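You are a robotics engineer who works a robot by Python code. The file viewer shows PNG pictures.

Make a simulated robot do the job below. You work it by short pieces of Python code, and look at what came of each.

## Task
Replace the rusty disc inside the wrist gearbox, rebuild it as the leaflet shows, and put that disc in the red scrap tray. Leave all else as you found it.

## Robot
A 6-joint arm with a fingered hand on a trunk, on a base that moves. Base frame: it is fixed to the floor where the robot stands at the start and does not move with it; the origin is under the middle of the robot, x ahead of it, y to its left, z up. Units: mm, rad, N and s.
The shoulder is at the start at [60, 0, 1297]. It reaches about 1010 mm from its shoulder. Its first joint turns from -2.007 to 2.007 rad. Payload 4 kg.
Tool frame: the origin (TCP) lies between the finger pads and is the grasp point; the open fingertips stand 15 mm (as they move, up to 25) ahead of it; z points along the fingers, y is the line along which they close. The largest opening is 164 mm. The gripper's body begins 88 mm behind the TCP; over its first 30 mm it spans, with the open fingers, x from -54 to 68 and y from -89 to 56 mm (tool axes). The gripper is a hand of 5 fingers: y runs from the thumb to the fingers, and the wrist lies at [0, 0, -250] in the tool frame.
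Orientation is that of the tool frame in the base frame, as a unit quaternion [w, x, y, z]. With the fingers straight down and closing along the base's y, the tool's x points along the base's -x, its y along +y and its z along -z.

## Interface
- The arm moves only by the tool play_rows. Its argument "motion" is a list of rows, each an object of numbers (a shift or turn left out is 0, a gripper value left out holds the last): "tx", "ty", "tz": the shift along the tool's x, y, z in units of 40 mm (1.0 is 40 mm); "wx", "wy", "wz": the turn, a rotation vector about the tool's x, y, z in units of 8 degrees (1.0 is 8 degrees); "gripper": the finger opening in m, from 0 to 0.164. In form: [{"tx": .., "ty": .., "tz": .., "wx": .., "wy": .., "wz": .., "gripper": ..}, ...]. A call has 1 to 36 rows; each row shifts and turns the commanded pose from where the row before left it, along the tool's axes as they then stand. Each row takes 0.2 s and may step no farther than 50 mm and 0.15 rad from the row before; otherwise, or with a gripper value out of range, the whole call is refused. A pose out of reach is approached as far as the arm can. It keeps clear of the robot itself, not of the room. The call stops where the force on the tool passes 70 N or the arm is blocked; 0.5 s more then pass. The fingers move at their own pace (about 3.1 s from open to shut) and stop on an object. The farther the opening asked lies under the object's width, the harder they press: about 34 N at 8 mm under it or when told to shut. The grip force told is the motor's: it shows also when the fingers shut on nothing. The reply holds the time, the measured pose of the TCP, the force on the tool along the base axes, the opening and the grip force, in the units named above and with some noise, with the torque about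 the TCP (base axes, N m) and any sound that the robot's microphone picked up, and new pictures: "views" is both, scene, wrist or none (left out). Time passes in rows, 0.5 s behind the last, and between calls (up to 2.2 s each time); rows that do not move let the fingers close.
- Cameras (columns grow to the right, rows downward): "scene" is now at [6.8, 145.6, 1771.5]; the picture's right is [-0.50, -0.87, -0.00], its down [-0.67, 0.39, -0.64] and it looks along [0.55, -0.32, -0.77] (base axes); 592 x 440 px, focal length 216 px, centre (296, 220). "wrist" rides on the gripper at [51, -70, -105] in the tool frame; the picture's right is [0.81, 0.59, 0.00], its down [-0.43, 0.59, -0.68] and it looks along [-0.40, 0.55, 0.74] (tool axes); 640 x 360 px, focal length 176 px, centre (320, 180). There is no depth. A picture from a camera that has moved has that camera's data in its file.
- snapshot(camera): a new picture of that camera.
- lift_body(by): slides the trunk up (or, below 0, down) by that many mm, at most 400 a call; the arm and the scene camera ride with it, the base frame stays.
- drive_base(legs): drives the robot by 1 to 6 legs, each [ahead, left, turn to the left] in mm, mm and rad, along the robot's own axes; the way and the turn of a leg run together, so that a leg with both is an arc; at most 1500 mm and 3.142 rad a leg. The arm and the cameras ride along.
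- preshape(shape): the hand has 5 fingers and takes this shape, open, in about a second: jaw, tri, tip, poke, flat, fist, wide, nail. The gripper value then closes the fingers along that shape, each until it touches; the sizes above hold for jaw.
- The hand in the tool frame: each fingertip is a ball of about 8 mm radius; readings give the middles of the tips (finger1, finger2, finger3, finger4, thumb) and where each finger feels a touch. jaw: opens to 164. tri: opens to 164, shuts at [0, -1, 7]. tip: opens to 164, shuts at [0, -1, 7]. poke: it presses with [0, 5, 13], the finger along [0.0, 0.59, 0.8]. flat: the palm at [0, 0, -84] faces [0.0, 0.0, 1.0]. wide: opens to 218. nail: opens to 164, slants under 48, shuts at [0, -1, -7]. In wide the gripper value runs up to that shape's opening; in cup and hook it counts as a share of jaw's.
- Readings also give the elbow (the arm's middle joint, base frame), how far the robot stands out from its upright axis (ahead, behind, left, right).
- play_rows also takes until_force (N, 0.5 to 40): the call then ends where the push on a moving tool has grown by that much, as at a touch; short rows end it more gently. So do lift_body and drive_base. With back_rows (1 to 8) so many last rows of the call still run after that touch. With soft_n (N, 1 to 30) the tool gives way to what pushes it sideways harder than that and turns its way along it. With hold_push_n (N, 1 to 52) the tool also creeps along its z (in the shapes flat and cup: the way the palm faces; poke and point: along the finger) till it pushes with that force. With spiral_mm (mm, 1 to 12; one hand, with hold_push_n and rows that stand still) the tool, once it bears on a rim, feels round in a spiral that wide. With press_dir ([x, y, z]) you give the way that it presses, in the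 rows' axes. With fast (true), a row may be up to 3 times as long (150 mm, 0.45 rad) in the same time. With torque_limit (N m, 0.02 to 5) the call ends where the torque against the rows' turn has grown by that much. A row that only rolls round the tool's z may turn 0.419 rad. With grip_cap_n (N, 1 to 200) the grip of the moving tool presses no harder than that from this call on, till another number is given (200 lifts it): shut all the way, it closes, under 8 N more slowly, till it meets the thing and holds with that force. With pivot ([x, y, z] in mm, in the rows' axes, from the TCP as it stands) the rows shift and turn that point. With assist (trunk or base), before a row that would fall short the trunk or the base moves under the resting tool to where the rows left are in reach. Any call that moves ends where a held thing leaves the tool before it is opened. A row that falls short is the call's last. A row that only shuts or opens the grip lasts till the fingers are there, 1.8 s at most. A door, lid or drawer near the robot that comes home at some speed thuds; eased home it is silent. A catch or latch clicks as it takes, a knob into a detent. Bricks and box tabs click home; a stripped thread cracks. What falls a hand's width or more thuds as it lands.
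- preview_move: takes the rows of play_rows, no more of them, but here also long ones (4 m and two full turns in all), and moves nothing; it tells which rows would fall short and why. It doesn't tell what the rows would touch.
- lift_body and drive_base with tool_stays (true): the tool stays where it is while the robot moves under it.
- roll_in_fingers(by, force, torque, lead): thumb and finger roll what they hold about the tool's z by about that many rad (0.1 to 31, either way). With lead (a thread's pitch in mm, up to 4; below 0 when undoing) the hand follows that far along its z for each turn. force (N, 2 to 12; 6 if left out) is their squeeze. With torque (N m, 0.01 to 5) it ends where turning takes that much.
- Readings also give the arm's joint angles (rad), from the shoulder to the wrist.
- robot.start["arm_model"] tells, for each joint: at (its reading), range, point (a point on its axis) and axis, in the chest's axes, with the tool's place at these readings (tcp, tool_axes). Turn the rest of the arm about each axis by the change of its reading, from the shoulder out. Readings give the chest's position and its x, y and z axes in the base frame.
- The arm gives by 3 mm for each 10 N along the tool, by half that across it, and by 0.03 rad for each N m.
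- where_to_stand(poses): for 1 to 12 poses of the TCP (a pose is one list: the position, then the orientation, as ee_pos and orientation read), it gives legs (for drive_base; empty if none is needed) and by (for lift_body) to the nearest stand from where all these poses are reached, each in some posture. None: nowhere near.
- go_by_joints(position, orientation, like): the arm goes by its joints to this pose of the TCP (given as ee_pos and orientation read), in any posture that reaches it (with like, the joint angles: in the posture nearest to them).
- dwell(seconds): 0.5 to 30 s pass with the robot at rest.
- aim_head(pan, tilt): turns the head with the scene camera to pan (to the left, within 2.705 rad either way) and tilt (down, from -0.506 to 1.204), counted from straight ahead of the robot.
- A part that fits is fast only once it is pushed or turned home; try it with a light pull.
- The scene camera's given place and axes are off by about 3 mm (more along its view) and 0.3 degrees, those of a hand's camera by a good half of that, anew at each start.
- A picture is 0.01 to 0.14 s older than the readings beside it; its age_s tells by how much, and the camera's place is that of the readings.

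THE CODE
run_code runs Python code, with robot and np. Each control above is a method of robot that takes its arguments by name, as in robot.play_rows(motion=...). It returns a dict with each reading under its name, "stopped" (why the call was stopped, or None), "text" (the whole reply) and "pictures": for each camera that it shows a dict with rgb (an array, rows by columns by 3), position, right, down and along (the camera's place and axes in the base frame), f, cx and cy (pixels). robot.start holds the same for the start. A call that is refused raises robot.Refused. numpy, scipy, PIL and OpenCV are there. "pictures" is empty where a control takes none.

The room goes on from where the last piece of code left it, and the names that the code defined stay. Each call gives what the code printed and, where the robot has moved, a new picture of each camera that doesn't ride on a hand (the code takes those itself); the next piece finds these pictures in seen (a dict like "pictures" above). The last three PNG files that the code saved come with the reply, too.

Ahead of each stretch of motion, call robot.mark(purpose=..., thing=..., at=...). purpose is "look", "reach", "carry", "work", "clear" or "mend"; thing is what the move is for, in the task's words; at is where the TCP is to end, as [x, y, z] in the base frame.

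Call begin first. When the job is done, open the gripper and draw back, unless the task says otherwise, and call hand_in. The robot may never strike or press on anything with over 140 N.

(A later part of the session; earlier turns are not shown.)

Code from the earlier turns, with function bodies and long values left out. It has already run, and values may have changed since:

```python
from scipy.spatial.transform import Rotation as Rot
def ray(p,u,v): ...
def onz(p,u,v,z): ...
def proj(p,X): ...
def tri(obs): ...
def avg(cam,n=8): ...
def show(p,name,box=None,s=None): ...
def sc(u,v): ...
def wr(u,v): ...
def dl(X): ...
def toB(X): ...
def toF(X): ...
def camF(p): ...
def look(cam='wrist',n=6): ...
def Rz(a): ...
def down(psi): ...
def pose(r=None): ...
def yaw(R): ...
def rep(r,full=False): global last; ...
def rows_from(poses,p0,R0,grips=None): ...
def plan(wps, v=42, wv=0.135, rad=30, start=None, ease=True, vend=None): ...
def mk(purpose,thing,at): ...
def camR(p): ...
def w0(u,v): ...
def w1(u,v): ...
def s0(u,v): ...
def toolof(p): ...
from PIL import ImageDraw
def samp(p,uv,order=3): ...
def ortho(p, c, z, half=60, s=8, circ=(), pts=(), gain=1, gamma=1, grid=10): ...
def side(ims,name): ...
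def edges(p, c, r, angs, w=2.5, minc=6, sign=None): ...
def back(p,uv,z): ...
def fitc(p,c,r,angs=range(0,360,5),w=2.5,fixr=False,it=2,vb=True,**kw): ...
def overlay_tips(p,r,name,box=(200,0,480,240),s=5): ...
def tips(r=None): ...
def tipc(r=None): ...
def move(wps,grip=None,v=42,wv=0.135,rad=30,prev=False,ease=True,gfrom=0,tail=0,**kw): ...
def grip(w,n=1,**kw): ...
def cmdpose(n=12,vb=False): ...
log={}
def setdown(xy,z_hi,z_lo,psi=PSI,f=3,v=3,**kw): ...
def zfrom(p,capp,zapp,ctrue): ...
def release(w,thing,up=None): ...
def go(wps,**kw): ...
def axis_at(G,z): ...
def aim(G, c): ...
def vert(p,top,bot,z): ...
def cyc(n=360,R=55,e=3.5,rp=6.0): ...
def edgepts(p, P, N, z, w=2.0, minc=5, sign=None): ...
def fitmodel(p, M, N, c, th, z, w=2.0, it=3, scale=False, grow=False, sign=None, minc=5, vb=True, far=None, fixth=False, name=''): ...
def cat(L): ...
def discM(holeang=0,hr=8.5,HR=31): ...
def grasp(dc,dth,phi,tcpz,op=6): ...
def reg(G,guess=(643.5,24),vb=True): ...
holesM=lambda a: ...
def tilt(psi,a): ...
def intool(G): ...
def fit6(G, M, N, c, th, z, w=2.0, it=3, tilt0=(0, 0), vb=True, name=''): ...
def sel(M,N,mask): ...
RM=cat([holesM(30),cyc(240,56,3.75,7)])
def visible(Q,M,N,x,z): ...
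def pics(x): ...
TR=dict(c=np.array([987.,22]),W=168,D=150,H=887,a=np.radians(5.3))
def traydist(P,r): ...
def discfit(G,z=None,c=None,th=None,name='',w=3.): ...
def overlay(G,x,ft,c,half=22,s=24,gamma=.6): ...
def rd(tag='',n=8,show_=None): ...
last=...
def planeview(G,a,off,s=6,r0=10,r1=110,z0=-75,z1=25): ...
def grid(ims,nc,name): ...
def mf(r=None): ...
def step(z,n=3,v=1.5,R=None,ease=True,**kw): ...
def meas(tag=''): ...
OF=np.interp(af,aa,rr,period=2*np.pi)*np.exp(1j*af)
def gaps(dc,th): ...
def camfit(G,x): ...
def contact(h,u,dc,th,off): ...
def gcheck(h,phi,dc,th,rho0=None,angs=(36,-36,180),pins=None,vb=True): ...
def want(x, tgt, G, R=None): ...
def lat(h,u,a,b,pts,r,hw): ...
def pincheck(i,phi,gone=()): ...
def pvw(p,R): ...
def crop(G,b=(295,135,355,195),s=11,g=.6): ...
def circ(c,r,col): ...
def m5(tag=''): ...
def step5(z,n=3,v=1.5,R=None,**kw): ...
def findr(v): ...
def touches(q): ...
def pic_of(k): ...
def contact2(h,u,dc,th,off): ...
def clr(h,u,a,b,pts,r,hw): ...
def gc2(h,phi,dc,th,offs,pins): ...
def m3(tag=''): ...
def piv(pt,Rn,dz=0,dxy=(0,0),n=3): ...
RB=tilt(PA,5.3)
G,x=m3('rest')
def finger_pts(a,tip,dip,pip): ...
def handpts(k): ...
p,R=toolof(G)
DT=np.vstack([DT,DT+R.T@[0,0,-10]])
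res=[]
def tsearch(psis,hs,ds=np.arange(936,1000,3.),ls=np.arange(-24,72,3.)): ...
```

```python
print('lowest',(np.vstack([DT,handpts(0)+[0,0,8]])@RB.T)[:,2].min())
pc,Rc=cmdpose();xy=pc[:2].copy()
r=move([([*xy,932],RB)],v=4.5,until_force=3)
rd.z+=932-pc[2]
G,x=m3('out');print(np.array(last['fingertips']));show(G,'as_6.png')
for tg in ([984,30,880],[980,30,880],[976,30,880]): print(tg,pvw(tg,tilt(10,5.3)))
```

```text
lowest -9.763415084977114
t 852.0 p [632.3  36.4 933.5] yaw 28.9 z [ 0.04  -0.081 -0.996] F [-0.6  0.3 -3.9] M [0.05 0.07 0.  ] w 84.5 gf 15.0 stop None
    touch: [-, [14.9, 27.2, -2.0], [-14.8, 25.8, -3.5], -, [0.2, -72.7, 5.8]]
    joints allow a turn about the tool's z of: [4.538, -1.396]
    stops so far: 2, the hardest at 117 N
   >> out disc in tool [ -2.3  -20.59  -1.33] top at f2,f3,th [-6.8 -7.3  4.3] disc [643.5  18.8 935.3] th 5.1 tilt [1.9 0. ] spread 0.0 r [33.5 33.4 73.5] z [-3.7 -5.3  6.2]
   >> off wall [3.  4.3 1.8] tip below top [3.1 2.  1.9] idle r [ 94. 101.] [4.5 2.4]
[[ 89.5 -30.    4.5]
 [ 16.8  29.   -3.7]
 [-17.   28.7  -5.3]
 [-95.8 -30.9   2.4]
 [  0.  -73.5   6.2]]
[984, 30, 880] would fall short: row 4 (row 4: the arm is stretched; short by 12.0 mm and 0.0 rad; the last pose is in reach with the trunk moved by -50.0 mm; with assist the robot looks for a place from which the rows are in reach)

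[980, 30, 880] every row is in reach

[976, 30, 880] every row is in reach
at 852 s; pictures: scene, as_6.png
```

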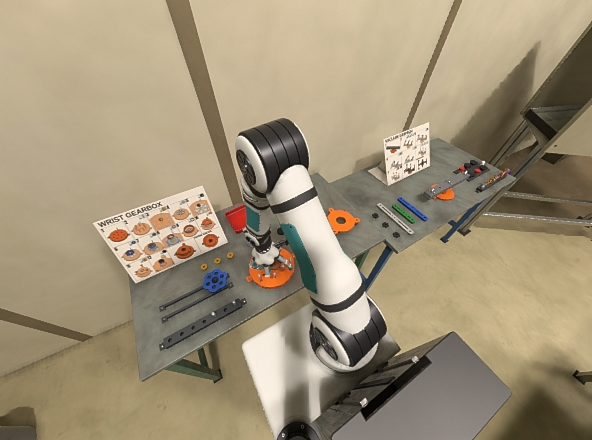

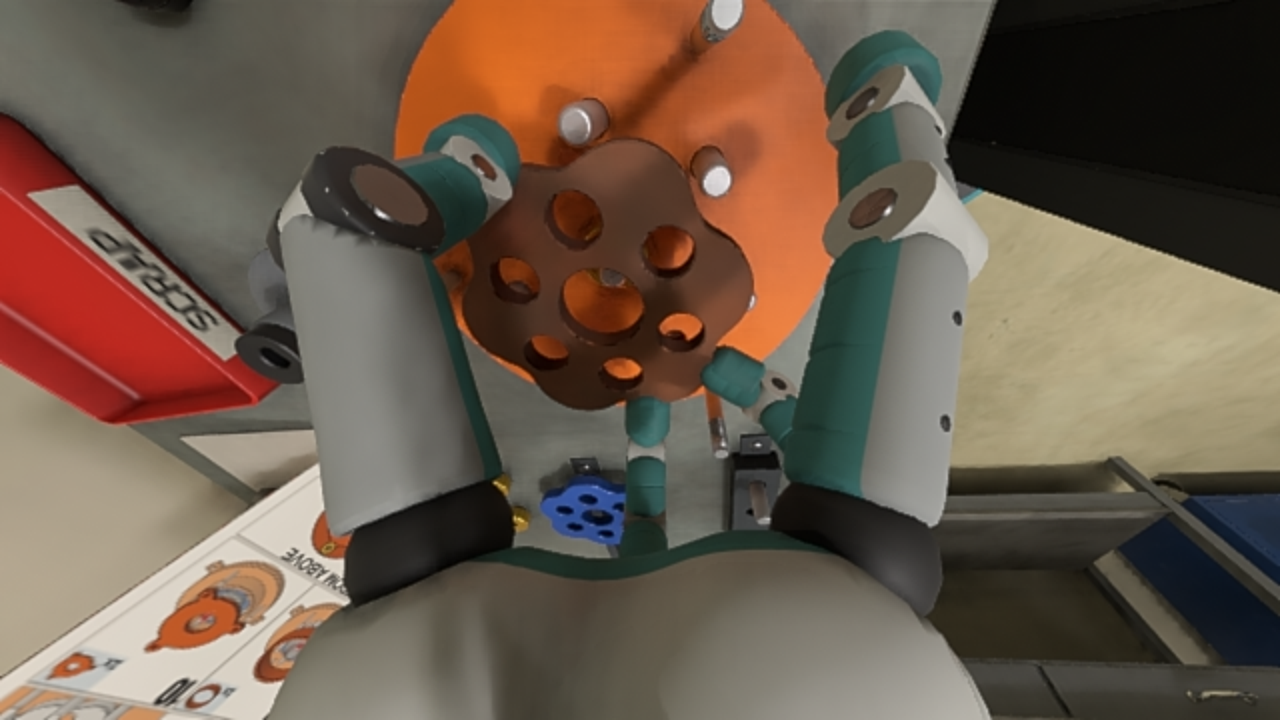

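```python
mk('carry','rusty disc to the red scrap tray',[976,30,878])
RTy=tilt(8,5.3)
r=move([([*xy,960],RB),([700,34,964],tilt(25,5.3)),([880,30,952],tilt(12,5.3)),([970,30,912],RTy)],v=22,rad=22)
p,R=pose();rd.c=(p+R@[-2.3,-20.6,-1.3])[:2]+[-1,-.5];rd.z=(p+R@[-2.3,-20.6,-1.3])[2]-1;rd.th=5.1-21
G,x=m3('tray');print(np.array(last['fingertips']));show(G,'as_7.png')
```

```text
t 856.2 p [967.8  31.6 911.9] yaw 7.9 z [ 0.01  -0.094 -0.995] F [ 0.1 -0.3 -4.9] M [0.11 0.03 0.01] w 84.5 gf 14.9 stop None
    touch: [-, [15.1, 26.8, -2.6], [-15.2, 25.8, -2.5], -, [0.4, -72.5, 5.5]]
    joints allow a turn about the tool's z of: [4.538, -1.396]
    stops so far: 2, the hardest at 117 N
   >> tray disc in tool [ -2.52 -20.56  -1.23] top at f2,f3,th [-7.  -7.6  4.8] disc [973.8  10.4 914.8] th -15.7 tilt [ 2.2 -0.7] spread 0.0 r [33.5 33.4 73.5] z [-3.7 -5.3  6.2]
   >> off wall [3.1 4.2 1.8] tip below top [3.3 2.3 1.4] idle r [ 94. 101.] [4.5 2.4]
[[ 89.5 -30.    4.5]
 [ 16.8  29.   -3.7]
 [-17.   28.7  -5.3]
 [-95.8 -30.9   2.4]
 [  0.  -73.5   6.2]]
at 856 s; pictures: scene, as_7.png
```

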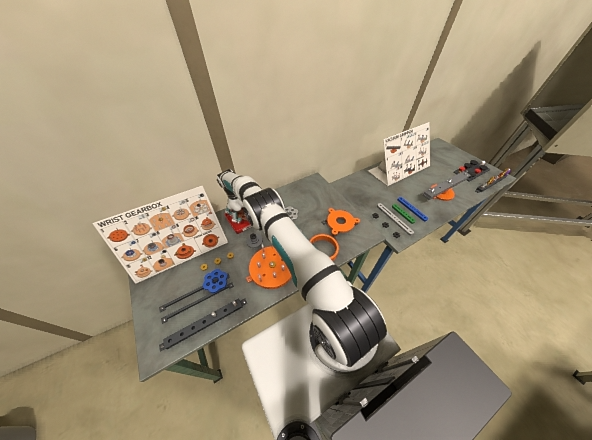

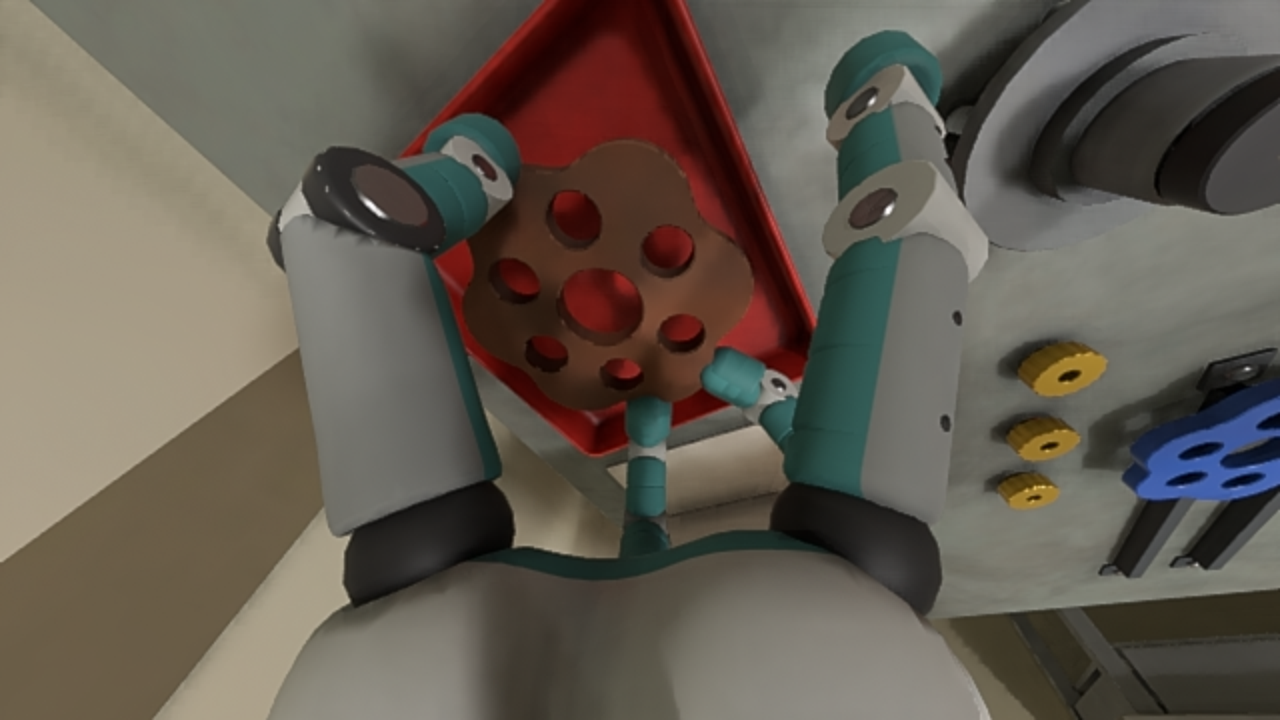

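```python
im=ortho(G,(987,22),887,half=130,s=4.5,gamma=.7,grid=20);dr=ImageDraw.Draw(im)
Ra=np.array([[np.cos(TR['a']),-np.sin(TR['a'])],[np.sin(TR['a']),np.cos(TR['a'])]])
cs=[TR['c']+Ra@np.array([a*TR['D']/2,b*TR['W']/2]) for a,b in((1,1),(1,-1),(-1,-1),(-1,1),(1,1))]
dr.line([((22-c[1]+130)*4.5,(987-c[0]+130)*4.5) for c in cs],fill='lime');im.save('as_8.png')
print(cmdpose(vb=True)[0],toolof(G)[0])
tsearch(np.arange(-25,26,5),(3,8,13),ds=np.arange(955,978,1.5),ls=np.arange(6,50,2.))
```

```text
cmd [970.16  30.38 912.22] yaw 8.0 [ 0.0131 -0.0918 -0.9957] meas-cmd [-2.3  1.2 -0.3]
[970.15527756  30.38039069 912.21700404] [968.47125216  30.21301316 911.69597906]
-25 [(3, np.float64(-3.3), [966.0, 24.0, 874.0]), (8, np.float64(0.6), [976.0, 30.0, 879.0]), (13, np.float64(2.5), [978.0, 30.0, 884.0])]
-20 [(3, np.float64(-0.0), [972.0, 22.0, 874.0]), (8, np.float64(0.0), [964.0, 22.0, 879.0]), (13, np.float64(1.2), [974.0, 26.0, 884.0])]
-15 [(3, np.float64(0.0), [962.0, 20.0, 874.0]), (8, np.float64(0.0), [962.0, 18.0, 879.0]), (13, np.float64(0.0), [961.0, 34.0, 884.0])]
-10 [(3, np.float64(-0.2), [961.0, 22.0, 874.0]), (8, np.float64(0.0), [960.0, 30.0, 879.0]), (13, np.float64(0.0), [960.0, 30.0, 884.0])]
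-5 [(3, np.float64(-2.5), [958.0, 28.0, 874.0]), (8, np.float64(-1.9), [958.0, 28.0, 879.0]), (13, np.float64(0.0), [958.0, 28.0, 884.0])]
0 [(3, np.float64(-4.6), [955.0, 40.0, 874.0]), (8, np.float64(-3.7), [955.0, 40.0, 879.0]), (13, np.float64(0.0), [955.0, 40.0, 884.0])]
5 [(3, np.float64(-5.6), [978.0, 48.0, 874.0]), (8, np.float64(-3.9), [978.0, 46.0, 879.0]), (13, np.float64(-1.3), [955.0, 24.0, 884.0])]
10 [(3, np.float64(-4.2), [978.0, 44.0, 874.0]), (8, np.float64(-2.1), [978.0, 42.0, 879.0]), (13, np.float64(-1.3), [978.0, 46.0, 884.0])]
15 [(3, np.float64(-3.6), [978.0, 32.0, 874.0]), (8, np.float64(-1.2), [978.0, 38.0, 879.0]), (13, np.float64(-0.4), [978.0, 40.0, 884.0])]
20 [(3, np.float64(-3.1), [978.0, 30.0, 874.0]), (8, np.float64(-0.8), [978.0, 36.0, 879.0]), (13, np.float64(0.2), [978.0, 38.0, 884.0])]
25 [(3, np.float64(-3.8), [978.0, 28.0, 874.0]), (8, np.float64(-1.8), [978.0, 24.0, 879.0]), (13, np.float64(-1.1), [978.0, 22.0, 884.0])]
at 856 s; pictures: scene, as_8.png
```

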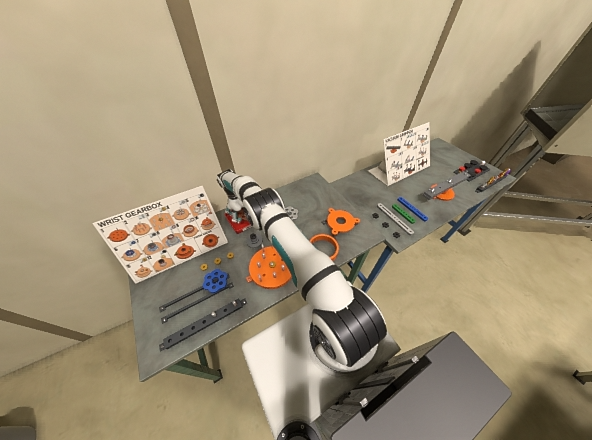

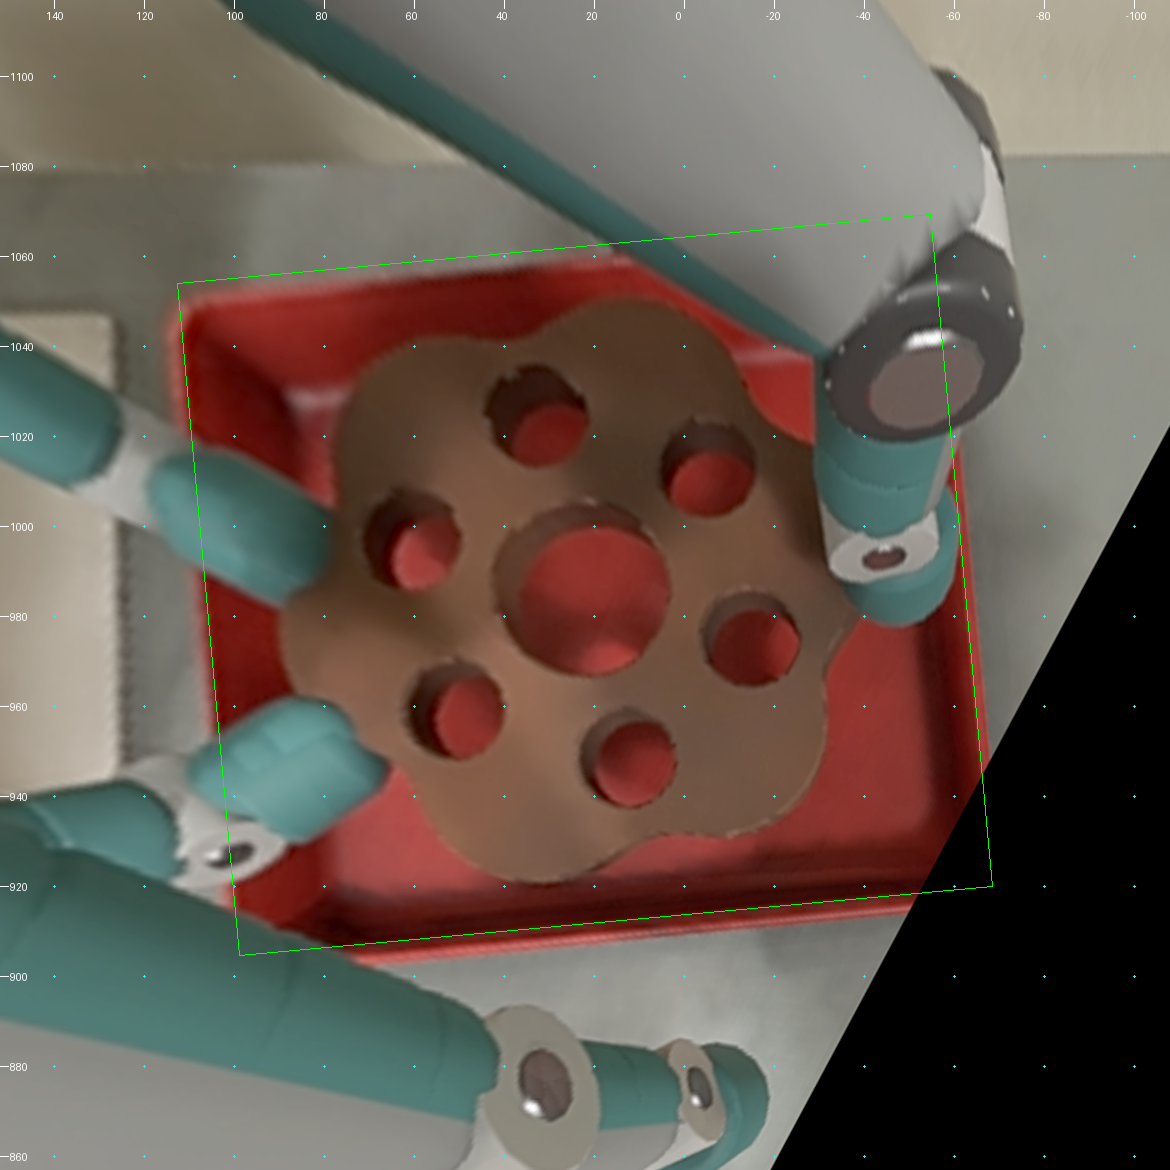

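```python
RTy=tilt(10,5.3)
r=move([([979.5,31,903],RTy)],v=4)
r=move([([980,31,872],RTy)],v=3,ease=False,until_force=2)
p,R=pose();rd.c=(p+R@[-2.3,-20.6,-1.3])[:2];rd.z=(p+R@[-2.3,-20.6,-1.3])[2]-.5;rd.th=-13.7
G,x=m3('tray');show(G,'as_9.png')
```

```text
t 858.0 p [979.6  29.6 904.7] yaw 9.9 z [ 0.016 -0.093 -0.996] F [-1.1 -0.3  0.4] M [ 0.01  0.01 -0.05] w 91.0 gf 0.0 stop stopped in row 6: the held thing left the tool; the commanded pose is now the measured one
    joints allow a turn about the tool's z of: [4.538, -1.222]
    stops so far: 2, the hardest at 117 N
    stopped in row 6: the held thing left the tool; the commanded pose is now the measured one
t 861.3 p [979.8  33.1 884.3] yaw 9.9 z [ 0.016 -0.095 -0.995] F [-0.1  0.4  0.1] M [-0.01 -0.01  0.03] w 32.4 gf 15.6 stop stopped in row 9: the force on the tool changed by as much as was asked; the commanded pose now lies on the row's line, as far along as the tool got
    joints allow a turn about the tool's z of: [4.538, -1.222]
    stops so far: 2, the hardest at 117 N
    stopped in row 9: the force on the tool changed by as much as was asked; the commanded pose now lies on the row's line, as far along as the tool got
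   >> tray disc in tool [ -4.8  -22.68   2.33] top at f2,f3,th [-1.6 -3.1  1.9] disc [987.9  13.  881.9] th -15.4 tilt [ 2.6 -3.3] spread 6.3 r [21.8 21.  19.3] z [-10.3 -10.4 -12.3]
   >> off wall [ 3.3  7.6 39.1] tip below top [ -8.7  -7.3 -14.2] idle r [114. 113.] [-7.  -7.4]
at 861 s; pictures: scene, as_9.png
```

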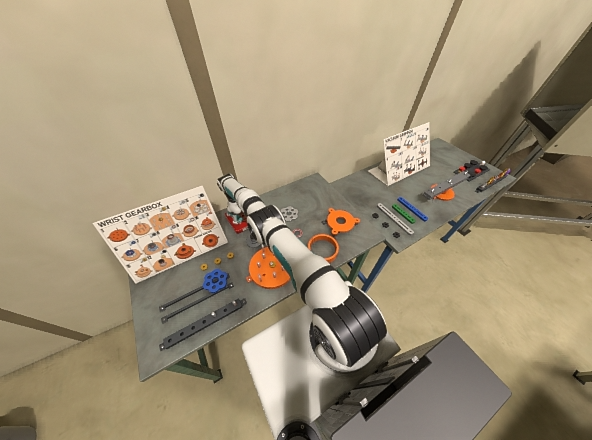

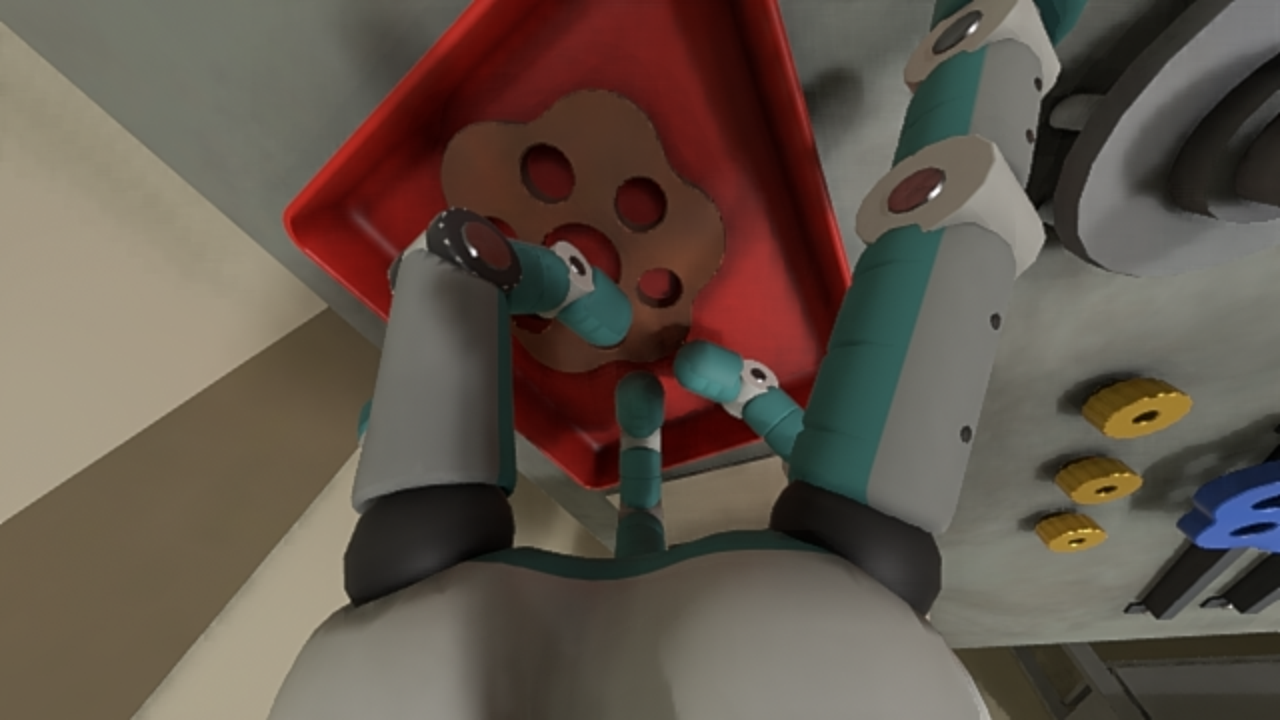

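```python
import inspect
print(last['text'])
print(list(log.keys()))
S=look('scene',6);show(S,'c3_scene0.png',box=(170,60,440,300),s=5)
G=look('wrist',4);show(G,'c3_wrist0.png',s=2)
print(cmdpose(vb=True)[0])
print(tips().round(1))
```

```text
time_s: 861.3
ee_pos: [924.5, -326.2, 884.3]
orientation: [-0.005, 0.1, 0.994, -0.048]
force: [0.0, 0.4, 0.1]
moment: [-0.01, -0.01, 0.03]
grip_width: 32.4
finger_force: 15.6
shape: nail
fingertips: [[108.7, -35.2, -7.0], [12.8, 17.7, -10.3], [-12.0, 17.2, -10.4], [-107.7, -35.1, -7.4], [-0.3, -19.3, -12.3]]
joint angles: [-0.063, 1.592, 0.0, 0.363, -0.103, 1.178, -1.641]
elbow: [557.2, -185.0, 1251.4]
joints allow a turn about the tool's z of: [4.538, -1.222]
trunk travel left (down, up): [-825.0, 165.0]
robot x, y, heading: [164.9, -54.9, -0.381]
stands out: [931.0, 344.0, 311.0, 316.0]
chest position: [170.1, -54.8, 1297.2]
chest axes: [[0.9312, -0.3644, -0.0027], [0.3644, 0.9312, -0.001], [0.0029, -0.0001, 1.0]]
head pan, tilt: [-0.525, 0.881]
stops so far: 2, the hardest at 117 N
stopped in row 9: the force on the tool changed by as much as was asked; the commanded pose now lies on the row's line, as far along as the tool got
['cap_grip', 'cap_set', 'cap_rel', 'nutB_off', 'nutB_set', 'nutB_rel', 'nutL_set', 'nutL_rel', 'nutR_set', 'nutR_rel', 'cover_grip', 'cover_set', 'cover_rel', 'inside0', 'inside1', 'ring_grip', 'ring_set', 'ring_rel', 'inside2', 'bear_grip', 'bear_up', 'bear_set', 'bear_rel', 'inside3', 'hub_grip', 'hub_up', 'hub_set', 'hub_setpic', 'hub_rel', 'inside4', 'blue0', 'blue_grip', 'blue_fell', 'cam0', 'cam_grip', 'cam_up', 'cam_set', 'cam_rel', 'tray0', 'scene_tray', 'rust0', 'scene_tray1', 'rust_grip', 'rd_floor5', 'rd_cap5', 'rd_press24', 'rd_g3', 'rd_g4', 'rd_g5', 'rd_g6', 'pinA_grip', 'rackA', 'pinA_set',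 'pinB0', 'pinB_grip']
  cmd [979.37  33.28 884.33] yaw 10.0 [ 0.0173 -0.0917 -0.9956] meas-cmd [ 0.4 -0.1 -0. ]
[979.37324145  33.2759498  884.3283517 ]
[[ 878.6  -19.4  894.7]
 [ 964.    49.3  892.9]
 [ 988.5   53.   893. ]
 [1091.8   17.9  895. ]
 [ 983.2   15.4  898.4]]
at 861 s; pictures: scene, c3_scene0.png, c3_wrist0.png
```

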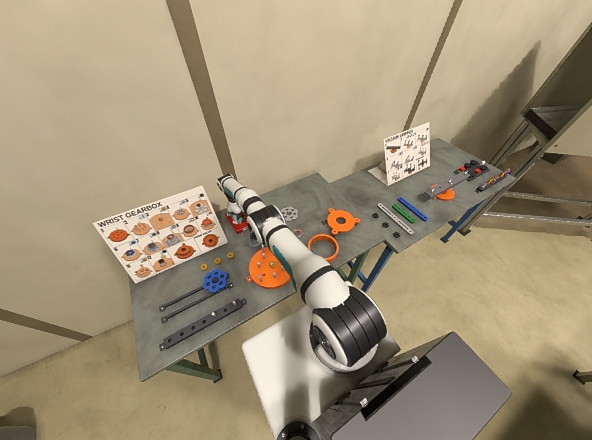

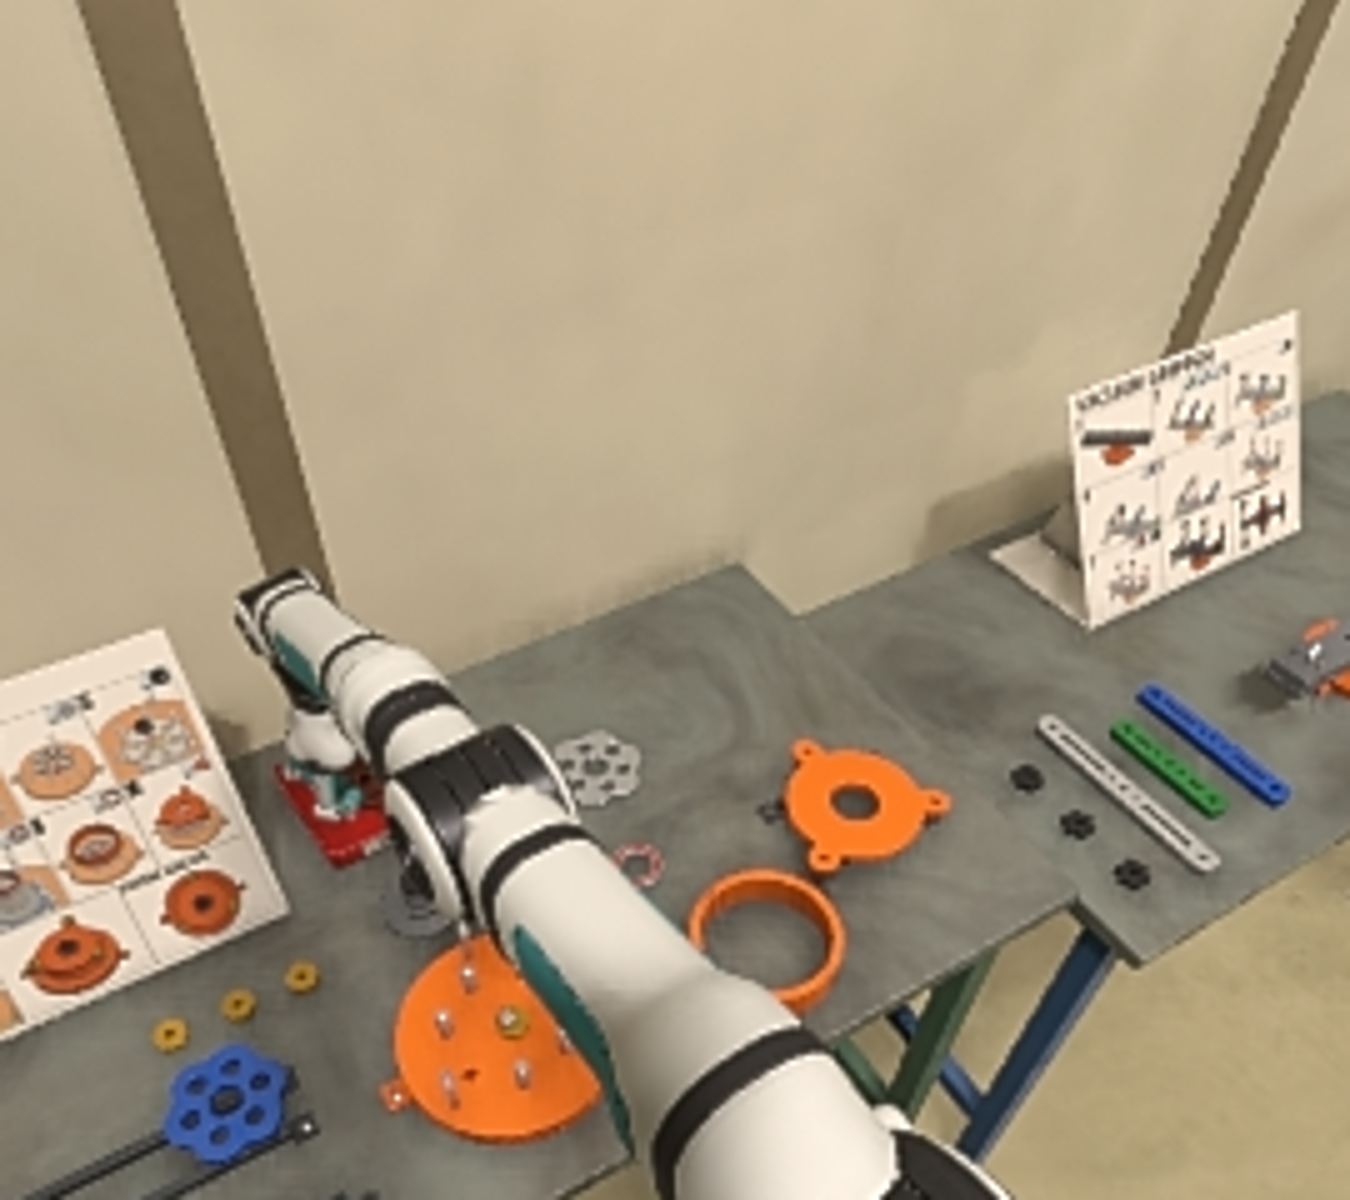

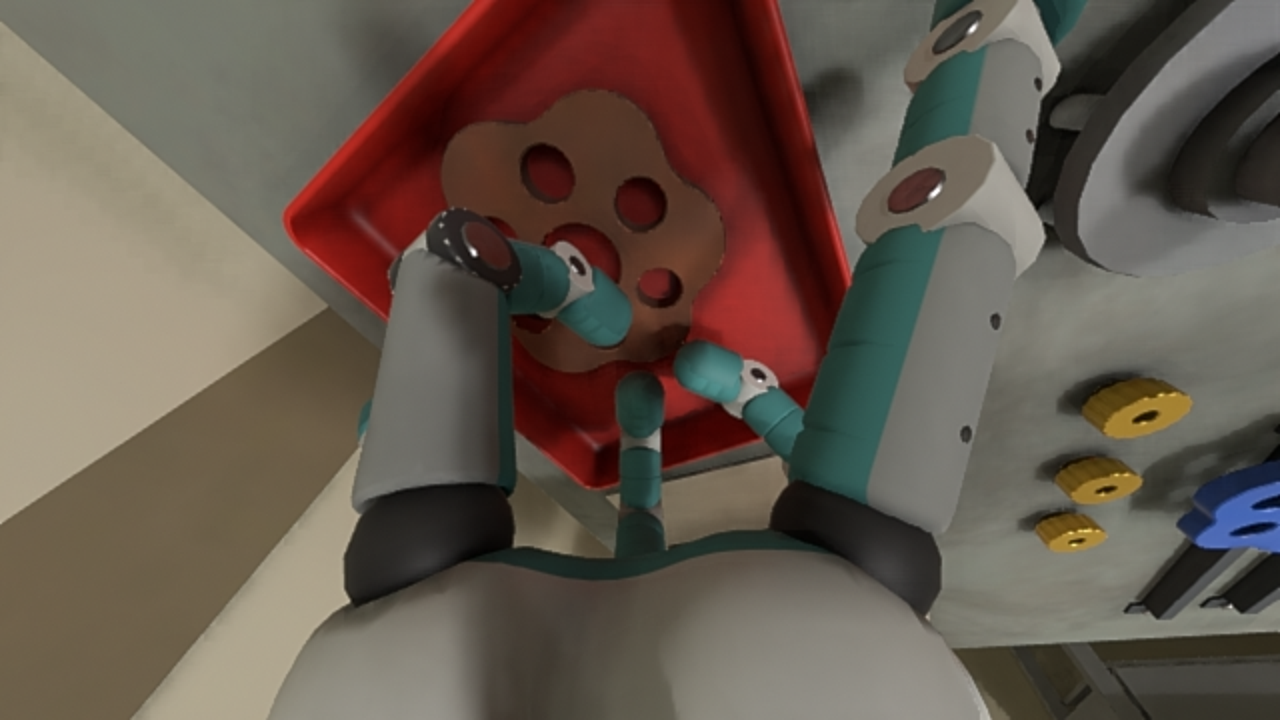

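```python
PS=-7.7
hv=np.array([894,-170,925.])
print(pvw(hv,tilt(PS,-1.5)))
mk('clear','rusty disc',(972,28,925))
r=go([((974,30,922),tilt(10,4.5))],v=22,ease=False)
if not r['stopped']:
    mk('reach','spare steel disc',hv)
    r=go([((955,-10,938),tilt(6,3)),(hv,tilt(PS,-1.5))],grip=164,v=36,gfrom=1,tail=3,grip_cap_n=200)
print(r['fingertips'])
G=look('wrist',10);log['spare0']=G
ortho(G,(860,-180),870,half=150,s=4).save('c3_sp0.png')
show(G,'c3_sp0w.png',s=2)
```

```text
every row is in reach

t 862.2 p [973.2  30.2 921.8] yaw 9.8 z [ 0.011 -0.084 -0.996] F [-0.  -0.5 -0.4] M [ 0.02 -0.01  0.03] w 36.2 gf 0.0 stop None
    joints allow a turn about the tool's z of: [4.538, -1.222]
    stops so far: 2, the hardest at 117 N
t 864.8 p [ 895.1 -171.9  925.5] yaw -7.8 z [ 0.005  0.029 -1.   ] F [ 0.4  0.7 -0.3] M [-0.02 -0.01 -0.04] w 163.9 gf 0.0 stop None
    mean force: [0.07, -0.02, 0.06]
    joints allow a turn about the tool's z of: [4.712, -1.222]
    stops so far: 2, the hardest at 117 N
[[111.9, -36.8, -10.2], [52.8, 72.8, 6.9], [-52.9, 73.2, 7.4], [-113.1, -36.9, -11.0], [-0.5, -89.5, 7.2]]
at 865 s; pictures: scene, c3_sp0.png, c3_sp0w.png
```

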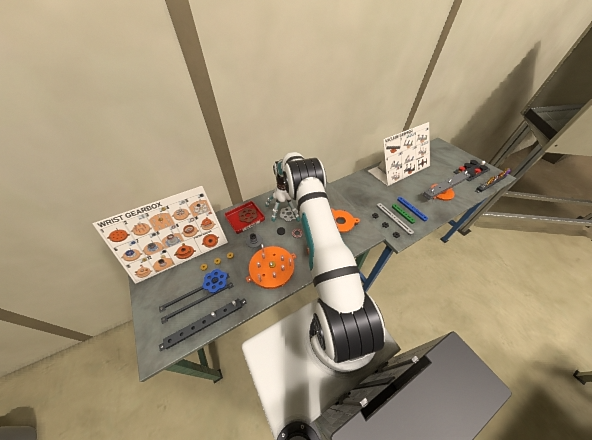

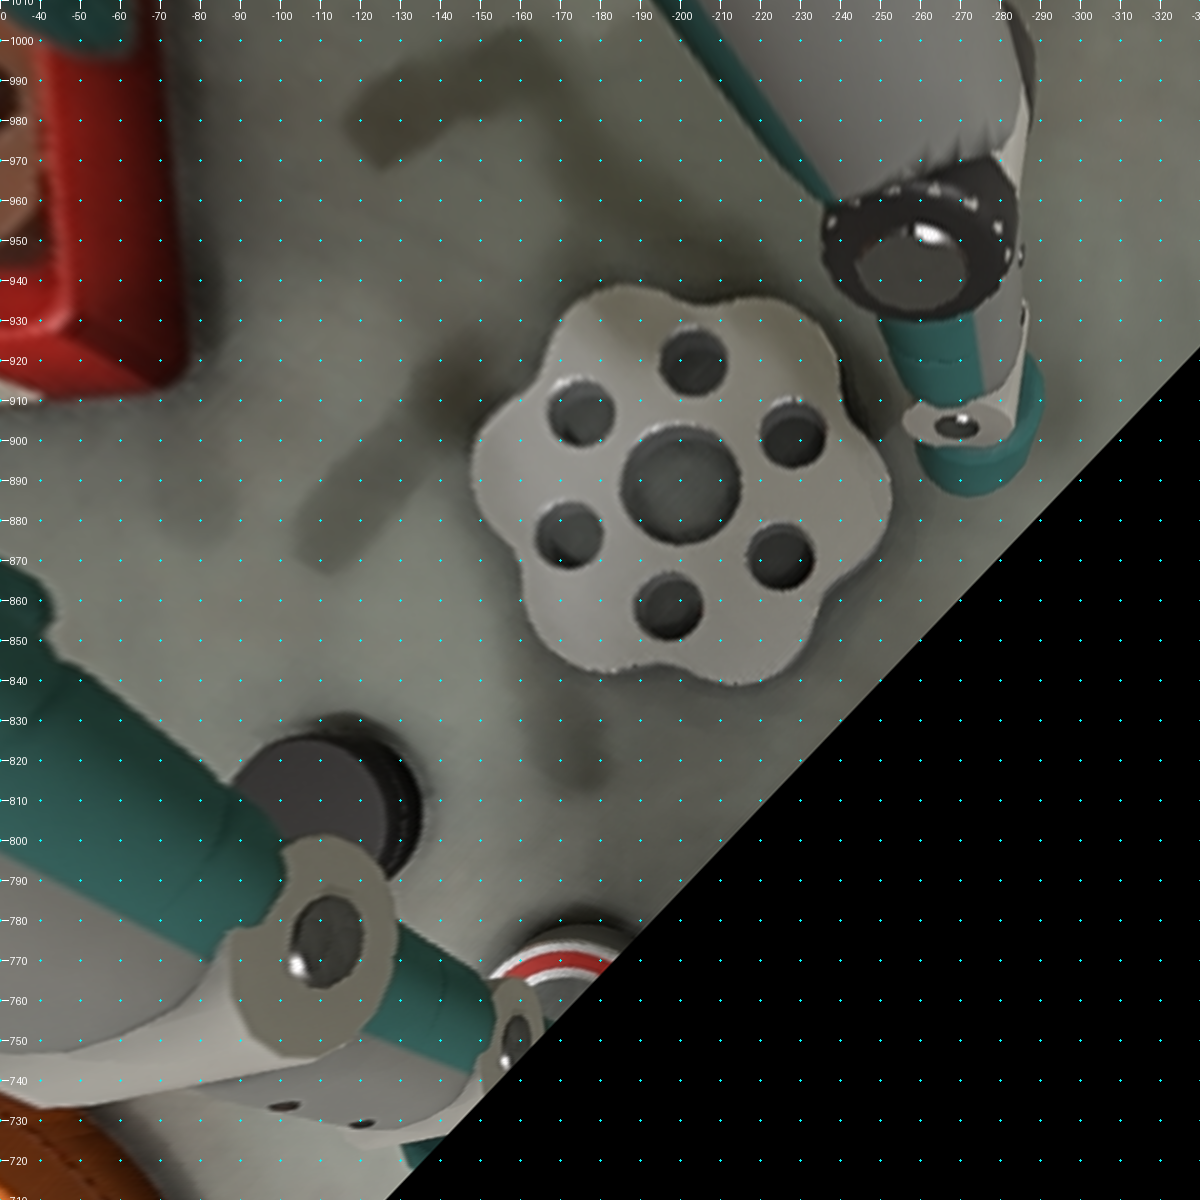

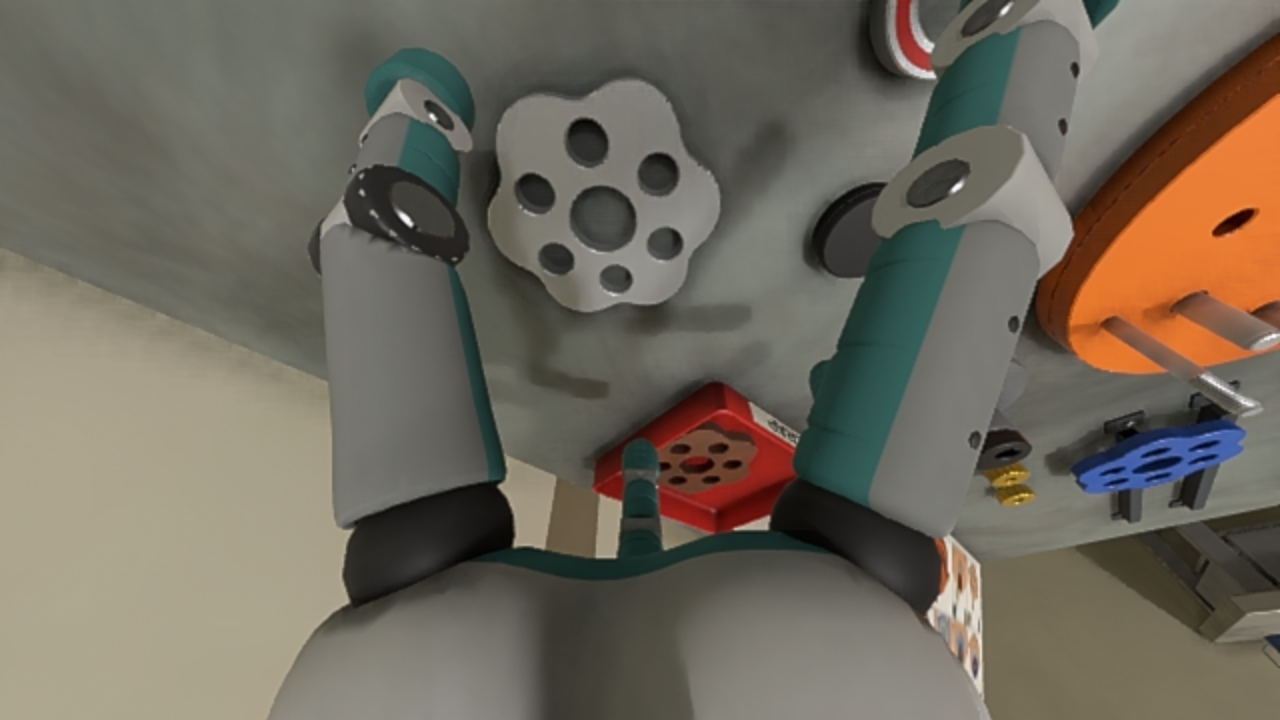

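```python
rd.c=np.array([889,-200.]);rd.th=25.;rd.z=870.
G,x=m5('spare')
print(x)
cb,rb,E=fitc(G,(750,-171,874.),25.7,angs=range(-40,41,4),fixr=True)
cc,rc,E=fitc(G,(805,-108,873.),20.5,angs=range(-140,30,5),fixr=True)
im1=planeview(G,180,0,r0=40,r1=120);im1.save('c3_thumb.png')
print(cmdpose(vb=True)[0],toolof(G)[0])
```

```text
>> spare disc in tool [  1.13 -30.16  53.96] top at f2,f3,th [56.8 56.6 52.5] disc [ 888.8 -200.3  869.7] th 24.2 tilt [-0.  -0.2] spread 0.0 r [89.9 90.3 89.5] z [6.9 7.4 7.2]
   >> r [117.8  89.9  90.3 119.   89.5] off wall [63.4 65.4 68.4 65.6  8.2] tip below top [-64.4 -49.9 -49.2 -64.6 -45.3]
[ 8.88809128e+02 -2.00317663e+02  8.69664864e+02  4.22191986e-01
 -6.47495812e-04 -3.44879666e-03]
circle [ 748.01 -172.91  874.  ] r 25.70 n 18 med res 0.11 inl 15
circle [ 804.87 -108.24  873.  ] r 20.50 n 30 med res 0.13 inl 23
  cmd [ 893.98 -170.04  925.04] yaw -7.7 [ 0.0053  0.0259 -0.9996] meas-cmd [ 1.1 -1.9  0.5]
[ 893.97719587 -170.03618845  925.0443214 ] [ 893.74230721 -172.1080359   924.46427537]
at 865 s; pictures: scene, c3_thumb.png
```

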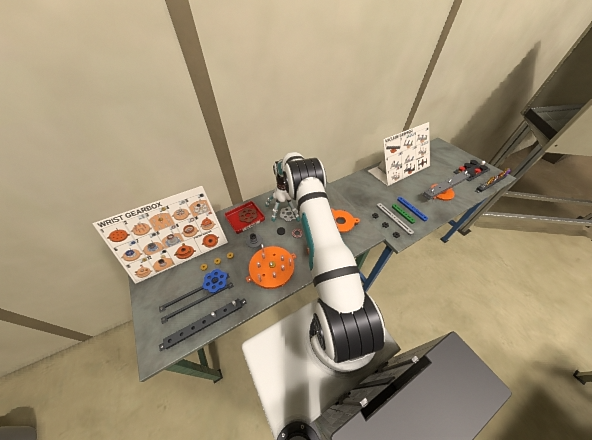

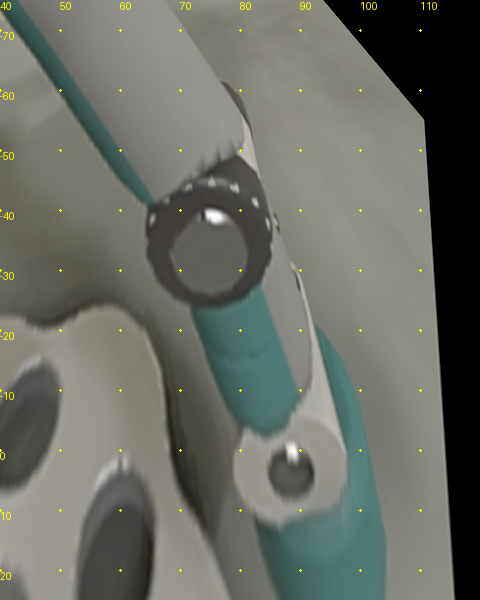

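```python
PS=-5.8
R0=tilt(PS,-1.5)
xy=want(x,(0,-29.5),G,R0);print(xy)
mk('reach','spare steel disc',(*xy,875))
r=move([([*xy,895],R0),([*xy,882],R0)],v=16)
r=move([([*xy,870],R0)],v=2,ease=False,until_force=4)
r=rep(robot.play_rows(motion=[{'gripper':0.135}]+[{'tx':0}]*3,grip_cap_n=3))
print(r['fingertips'],touches(r),mf(r))
G,x=m5('first')
print(cmdpose(vb=True)[0])
```

```text
[ 892.01859606 -168.91810746]
t 866.7 p [ 892.6 -170.2  882. ] yaw -5.9 z [-0.    0.03 -1.  ] F [-0.8  0.4  1. ] M [-0.01 -0.02  0.  ] w 163.9 gf 0.1 stop None
    joints allow a turn about the tool's z of: [4.712, -1.222]
    stops so far: 2, the hardest at 117 N
t 868.4 p [ 892.4 -168.7  873.9] yaw -5.9 z [ 0.001  0.02  -1.   ] F [ 0.5 -0.7  2.8] M [-0.33  0.03 -0.01] w 163.9 gf 0.1 stop stopped in row 6: the force on the tool changed by as much as was asked; the commanded pose now lies on the row's line, as far along as the tool got
    touch: [-, -, -, -, [0.7, -89.3, 11.3]]
    joints allow a turn about the tool's z of: [4.712, -1.222]
    stops so far: 2, the hardest at 117 N
    stopped in row 6: the force on the tool changed by as much as was asked; the commanded pose now lies on the row's line, as far along as the tool got
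t 872.1 p [ 892.1 -169.2  875. ] yaw -5.9 z [-0.     0.018 -1.   ] F [-0.9 -1.5  3.7] M [-0.31 -0.   -0.03] w 132.1 gf 0.9 stop None
    mean force: [-0.96, -1.94, 3.35]
    touch: [-, -, -, -, [0.9, -81.0, 10.9]]
    joints allow a turn about the tool's z of: [4.712, -1.222]
    stops so far: 2, the hardest at 117 N
[[106.3, -33.3, -5.3], [42.4, 58.7, 7.1], [-42.2, 57.8, 6.8], [-106.4, -33.9, -5.0], [0.2, -78.2, 6.0]] [None, None, None, None, [0.9, -81.0, 10.9]] [-0.96 -1.94  3.35]
   >> first disc in tool [  0.99 -31.39  -1.73] top at f2,f3,th [ 0.7 10.8 -5. ] disc [ 887.8 -200.5  875.3] th 21.9 tilt [-3.1  8.1] spread 7.7 r [72.4 71.6 78.2] z [7.1 6.8 6. ]
   >> r [111.4  72.4  71.6 111.7  78.2] off wall [57.4 51.5 50.4 60.3  5.7] tip below top [  8.9   6.4  -4.  -16.3  11. ]
  cmd [ 892.41 -169.19  874.1 ] yaw -5.8 [ 0.0029  0.0247 -0.9997] meas-cmd [-0.3 -0.   0.9]
[ 892.40718631 -169.19116519  874.09597437]
at 872 s; pictures: scene
```

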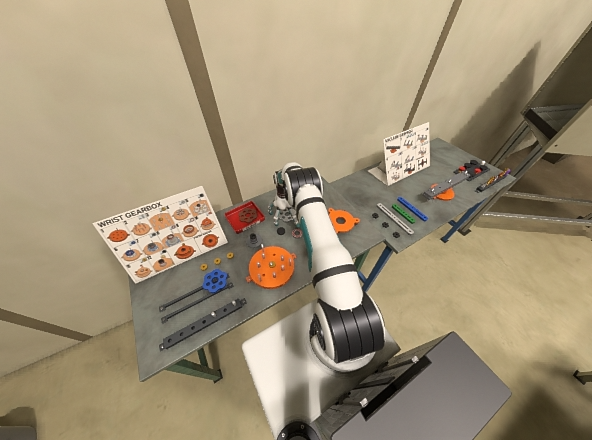

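```python
G=look('wrist',10)
im=ortho(G,(890,-190),870,half=90,s=6,pts=[t[:2] for t in tips()]);im.save('c3_sp1.png')
for dy in (0,2,4,6,8):
    x=fit6(G,*RM,(889+dy*.1,-200.3+dy),24.2,869.7,w=2.0)
```

```text
c [ 888.79 -199.38  870.88] th 21.72 tilt [-1.48  3.82] n 260 inl 74
 c [ 889.51 -198.46  869.76] th 24.98 tilt [ 2.19 -1.57] n 262 inl 57
 c [ 890.19 -195.71  872.19] th 21.48 tilt [-2.86  3.23] n 292 inl 91
 c [ 890.04 -191.6   871.87] th 25.76 tilt [0.46 1.64] n 359 inl 177
 c [ 890.72 -188.97  870.03] th 24.19 tilt [-0.05  0.  ] n 381 inl 312
at 872 s; pictures: c3_sp1.png
```

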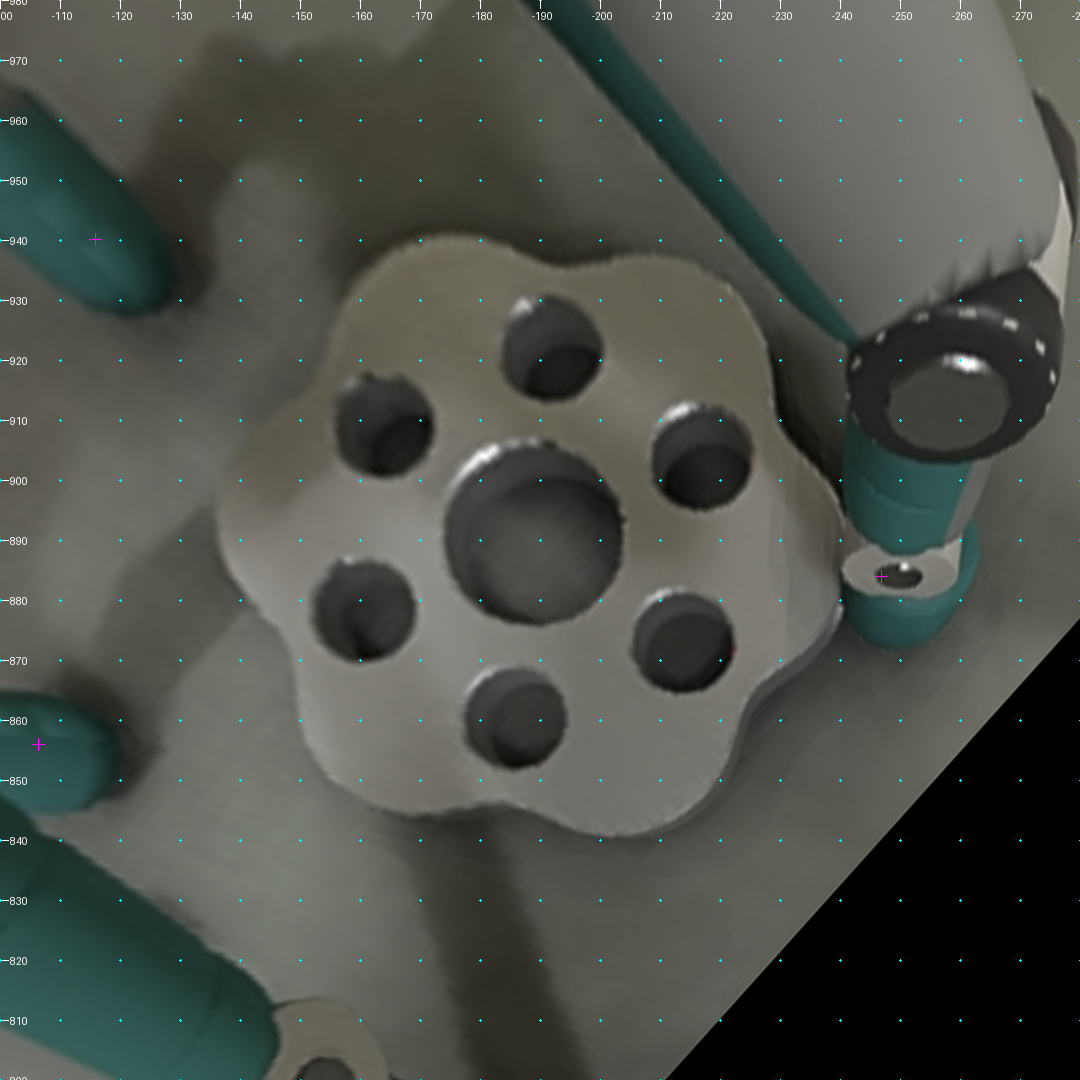

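```python
rd.c=np.array([890.7,-189.]);rd.th=24.2;rd.z=870.
ph=np.radians(PS+90);U_=np.array([np.cos(ph),np.sin(ph)])
r=move(piv((0,-78,7),tilt(PS,-3.6),dz=-3,n=2),v=3,ease=False,grip_cap_n=1.5,tail=1)
print(r['fingertips'],touches(r))
pc,Rc=cmdpose()
r=move([(pc+[*(9*U_),0],Rc)],v=2.5,ease=False,tail=3)
print(r['fingertips'],touches(r),mf(r))
def mdisc(tag='',rng_=(-6,-3,0,3,6,9)):
    G=look('wrist',10);best=None
    for s_ in rng_:
        c0=rd.c+s_*U_
        x=fit6(G,*RM,c0,rd.th,rd.z,w=2.0,vb=False)
        sc_=abs(x[2]-rd.z)+np.degrees(abs(x[4:]).sum())
        if best is None or sc_<best[0]: best=(sc_,x)
    rd.c=best[1][:2];return m5(tag)
G,x=mdisc('shifted')
```

```text
t 873.1 p [ 892.6 -171.3  876.5] yaw -6.2 z [ 0.003  0.037 -0.999] F [-0.7 -1.2  1.3] M [-0.09  0.01  0.02] w 133.6 gf 0.1 stop stopped in row 2: the held thing left the tool; the commanded pose is now the measured one
    touch: [-, -, -, -, [0.7, -77.7, 10.5]]
    joints allow a turn about the tool's z of: [4.712, -1.222]
    stops so far: 2, the hardest at 117 N
    stopped in row 2: the held thing left the tool; the commanded pose is now the measured one
[[112.0, -35.7, -11.0], [44.2, 60.9, 6.1], [-44.4, 61.5, 6.2], [-112.4, -36.6, -12.0], [0.4, -77.1, 6.4]] [None, None, None, None, [0.7, -77.7, 10.5]]
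t 874.9 p [ 893.6 -161.5  878.1] yaw -6.1 z [ 0.003  0.039 -0.999] F [-0.2 -2.4  0.8] M [-0.07  0.02 -0.01] w 133.8 gf 0.1 stop None
    mean force: [-0.82, -1.63, 1.1]
    touch: [-, -, -, -, [-0.3, -73.2, 11.4]]
    joints allow a turn about the tool's z of: [4.712, -1.222]
    stops so far: 2, the hardest at 117 N
[[112.9, -37.0, -11.0], [44.2, 60.9, 6.1], [-44.4, 61.5, 6.2], [-112.4, -36.6, -12.0], [0.1, -74.3, 7.4]] [None, None, None, None, [-0.3, -73.2, 11.4]] [-0.82 -1.63  1.1 ]
   >> shifted disc in tool [ -0.3  -15.47   5.94] top at f2,f3,th [8.6 8.4 4.1] disc [ 893.  -177.8  869.6] th 24.8 tilt [-0.1  0. ] spread 0.0 r [75.2 75.9 74.3] z [6.1 6.2 7.4]
   >> r [118.8  75.2  75.9 118.2  74.3] off wall [65.3 41.7 42.  63.8  6.3] tip below top [-16.5  -2.5  -2.2 -17.1   3.3]
at 875 s; pictures: scene
```

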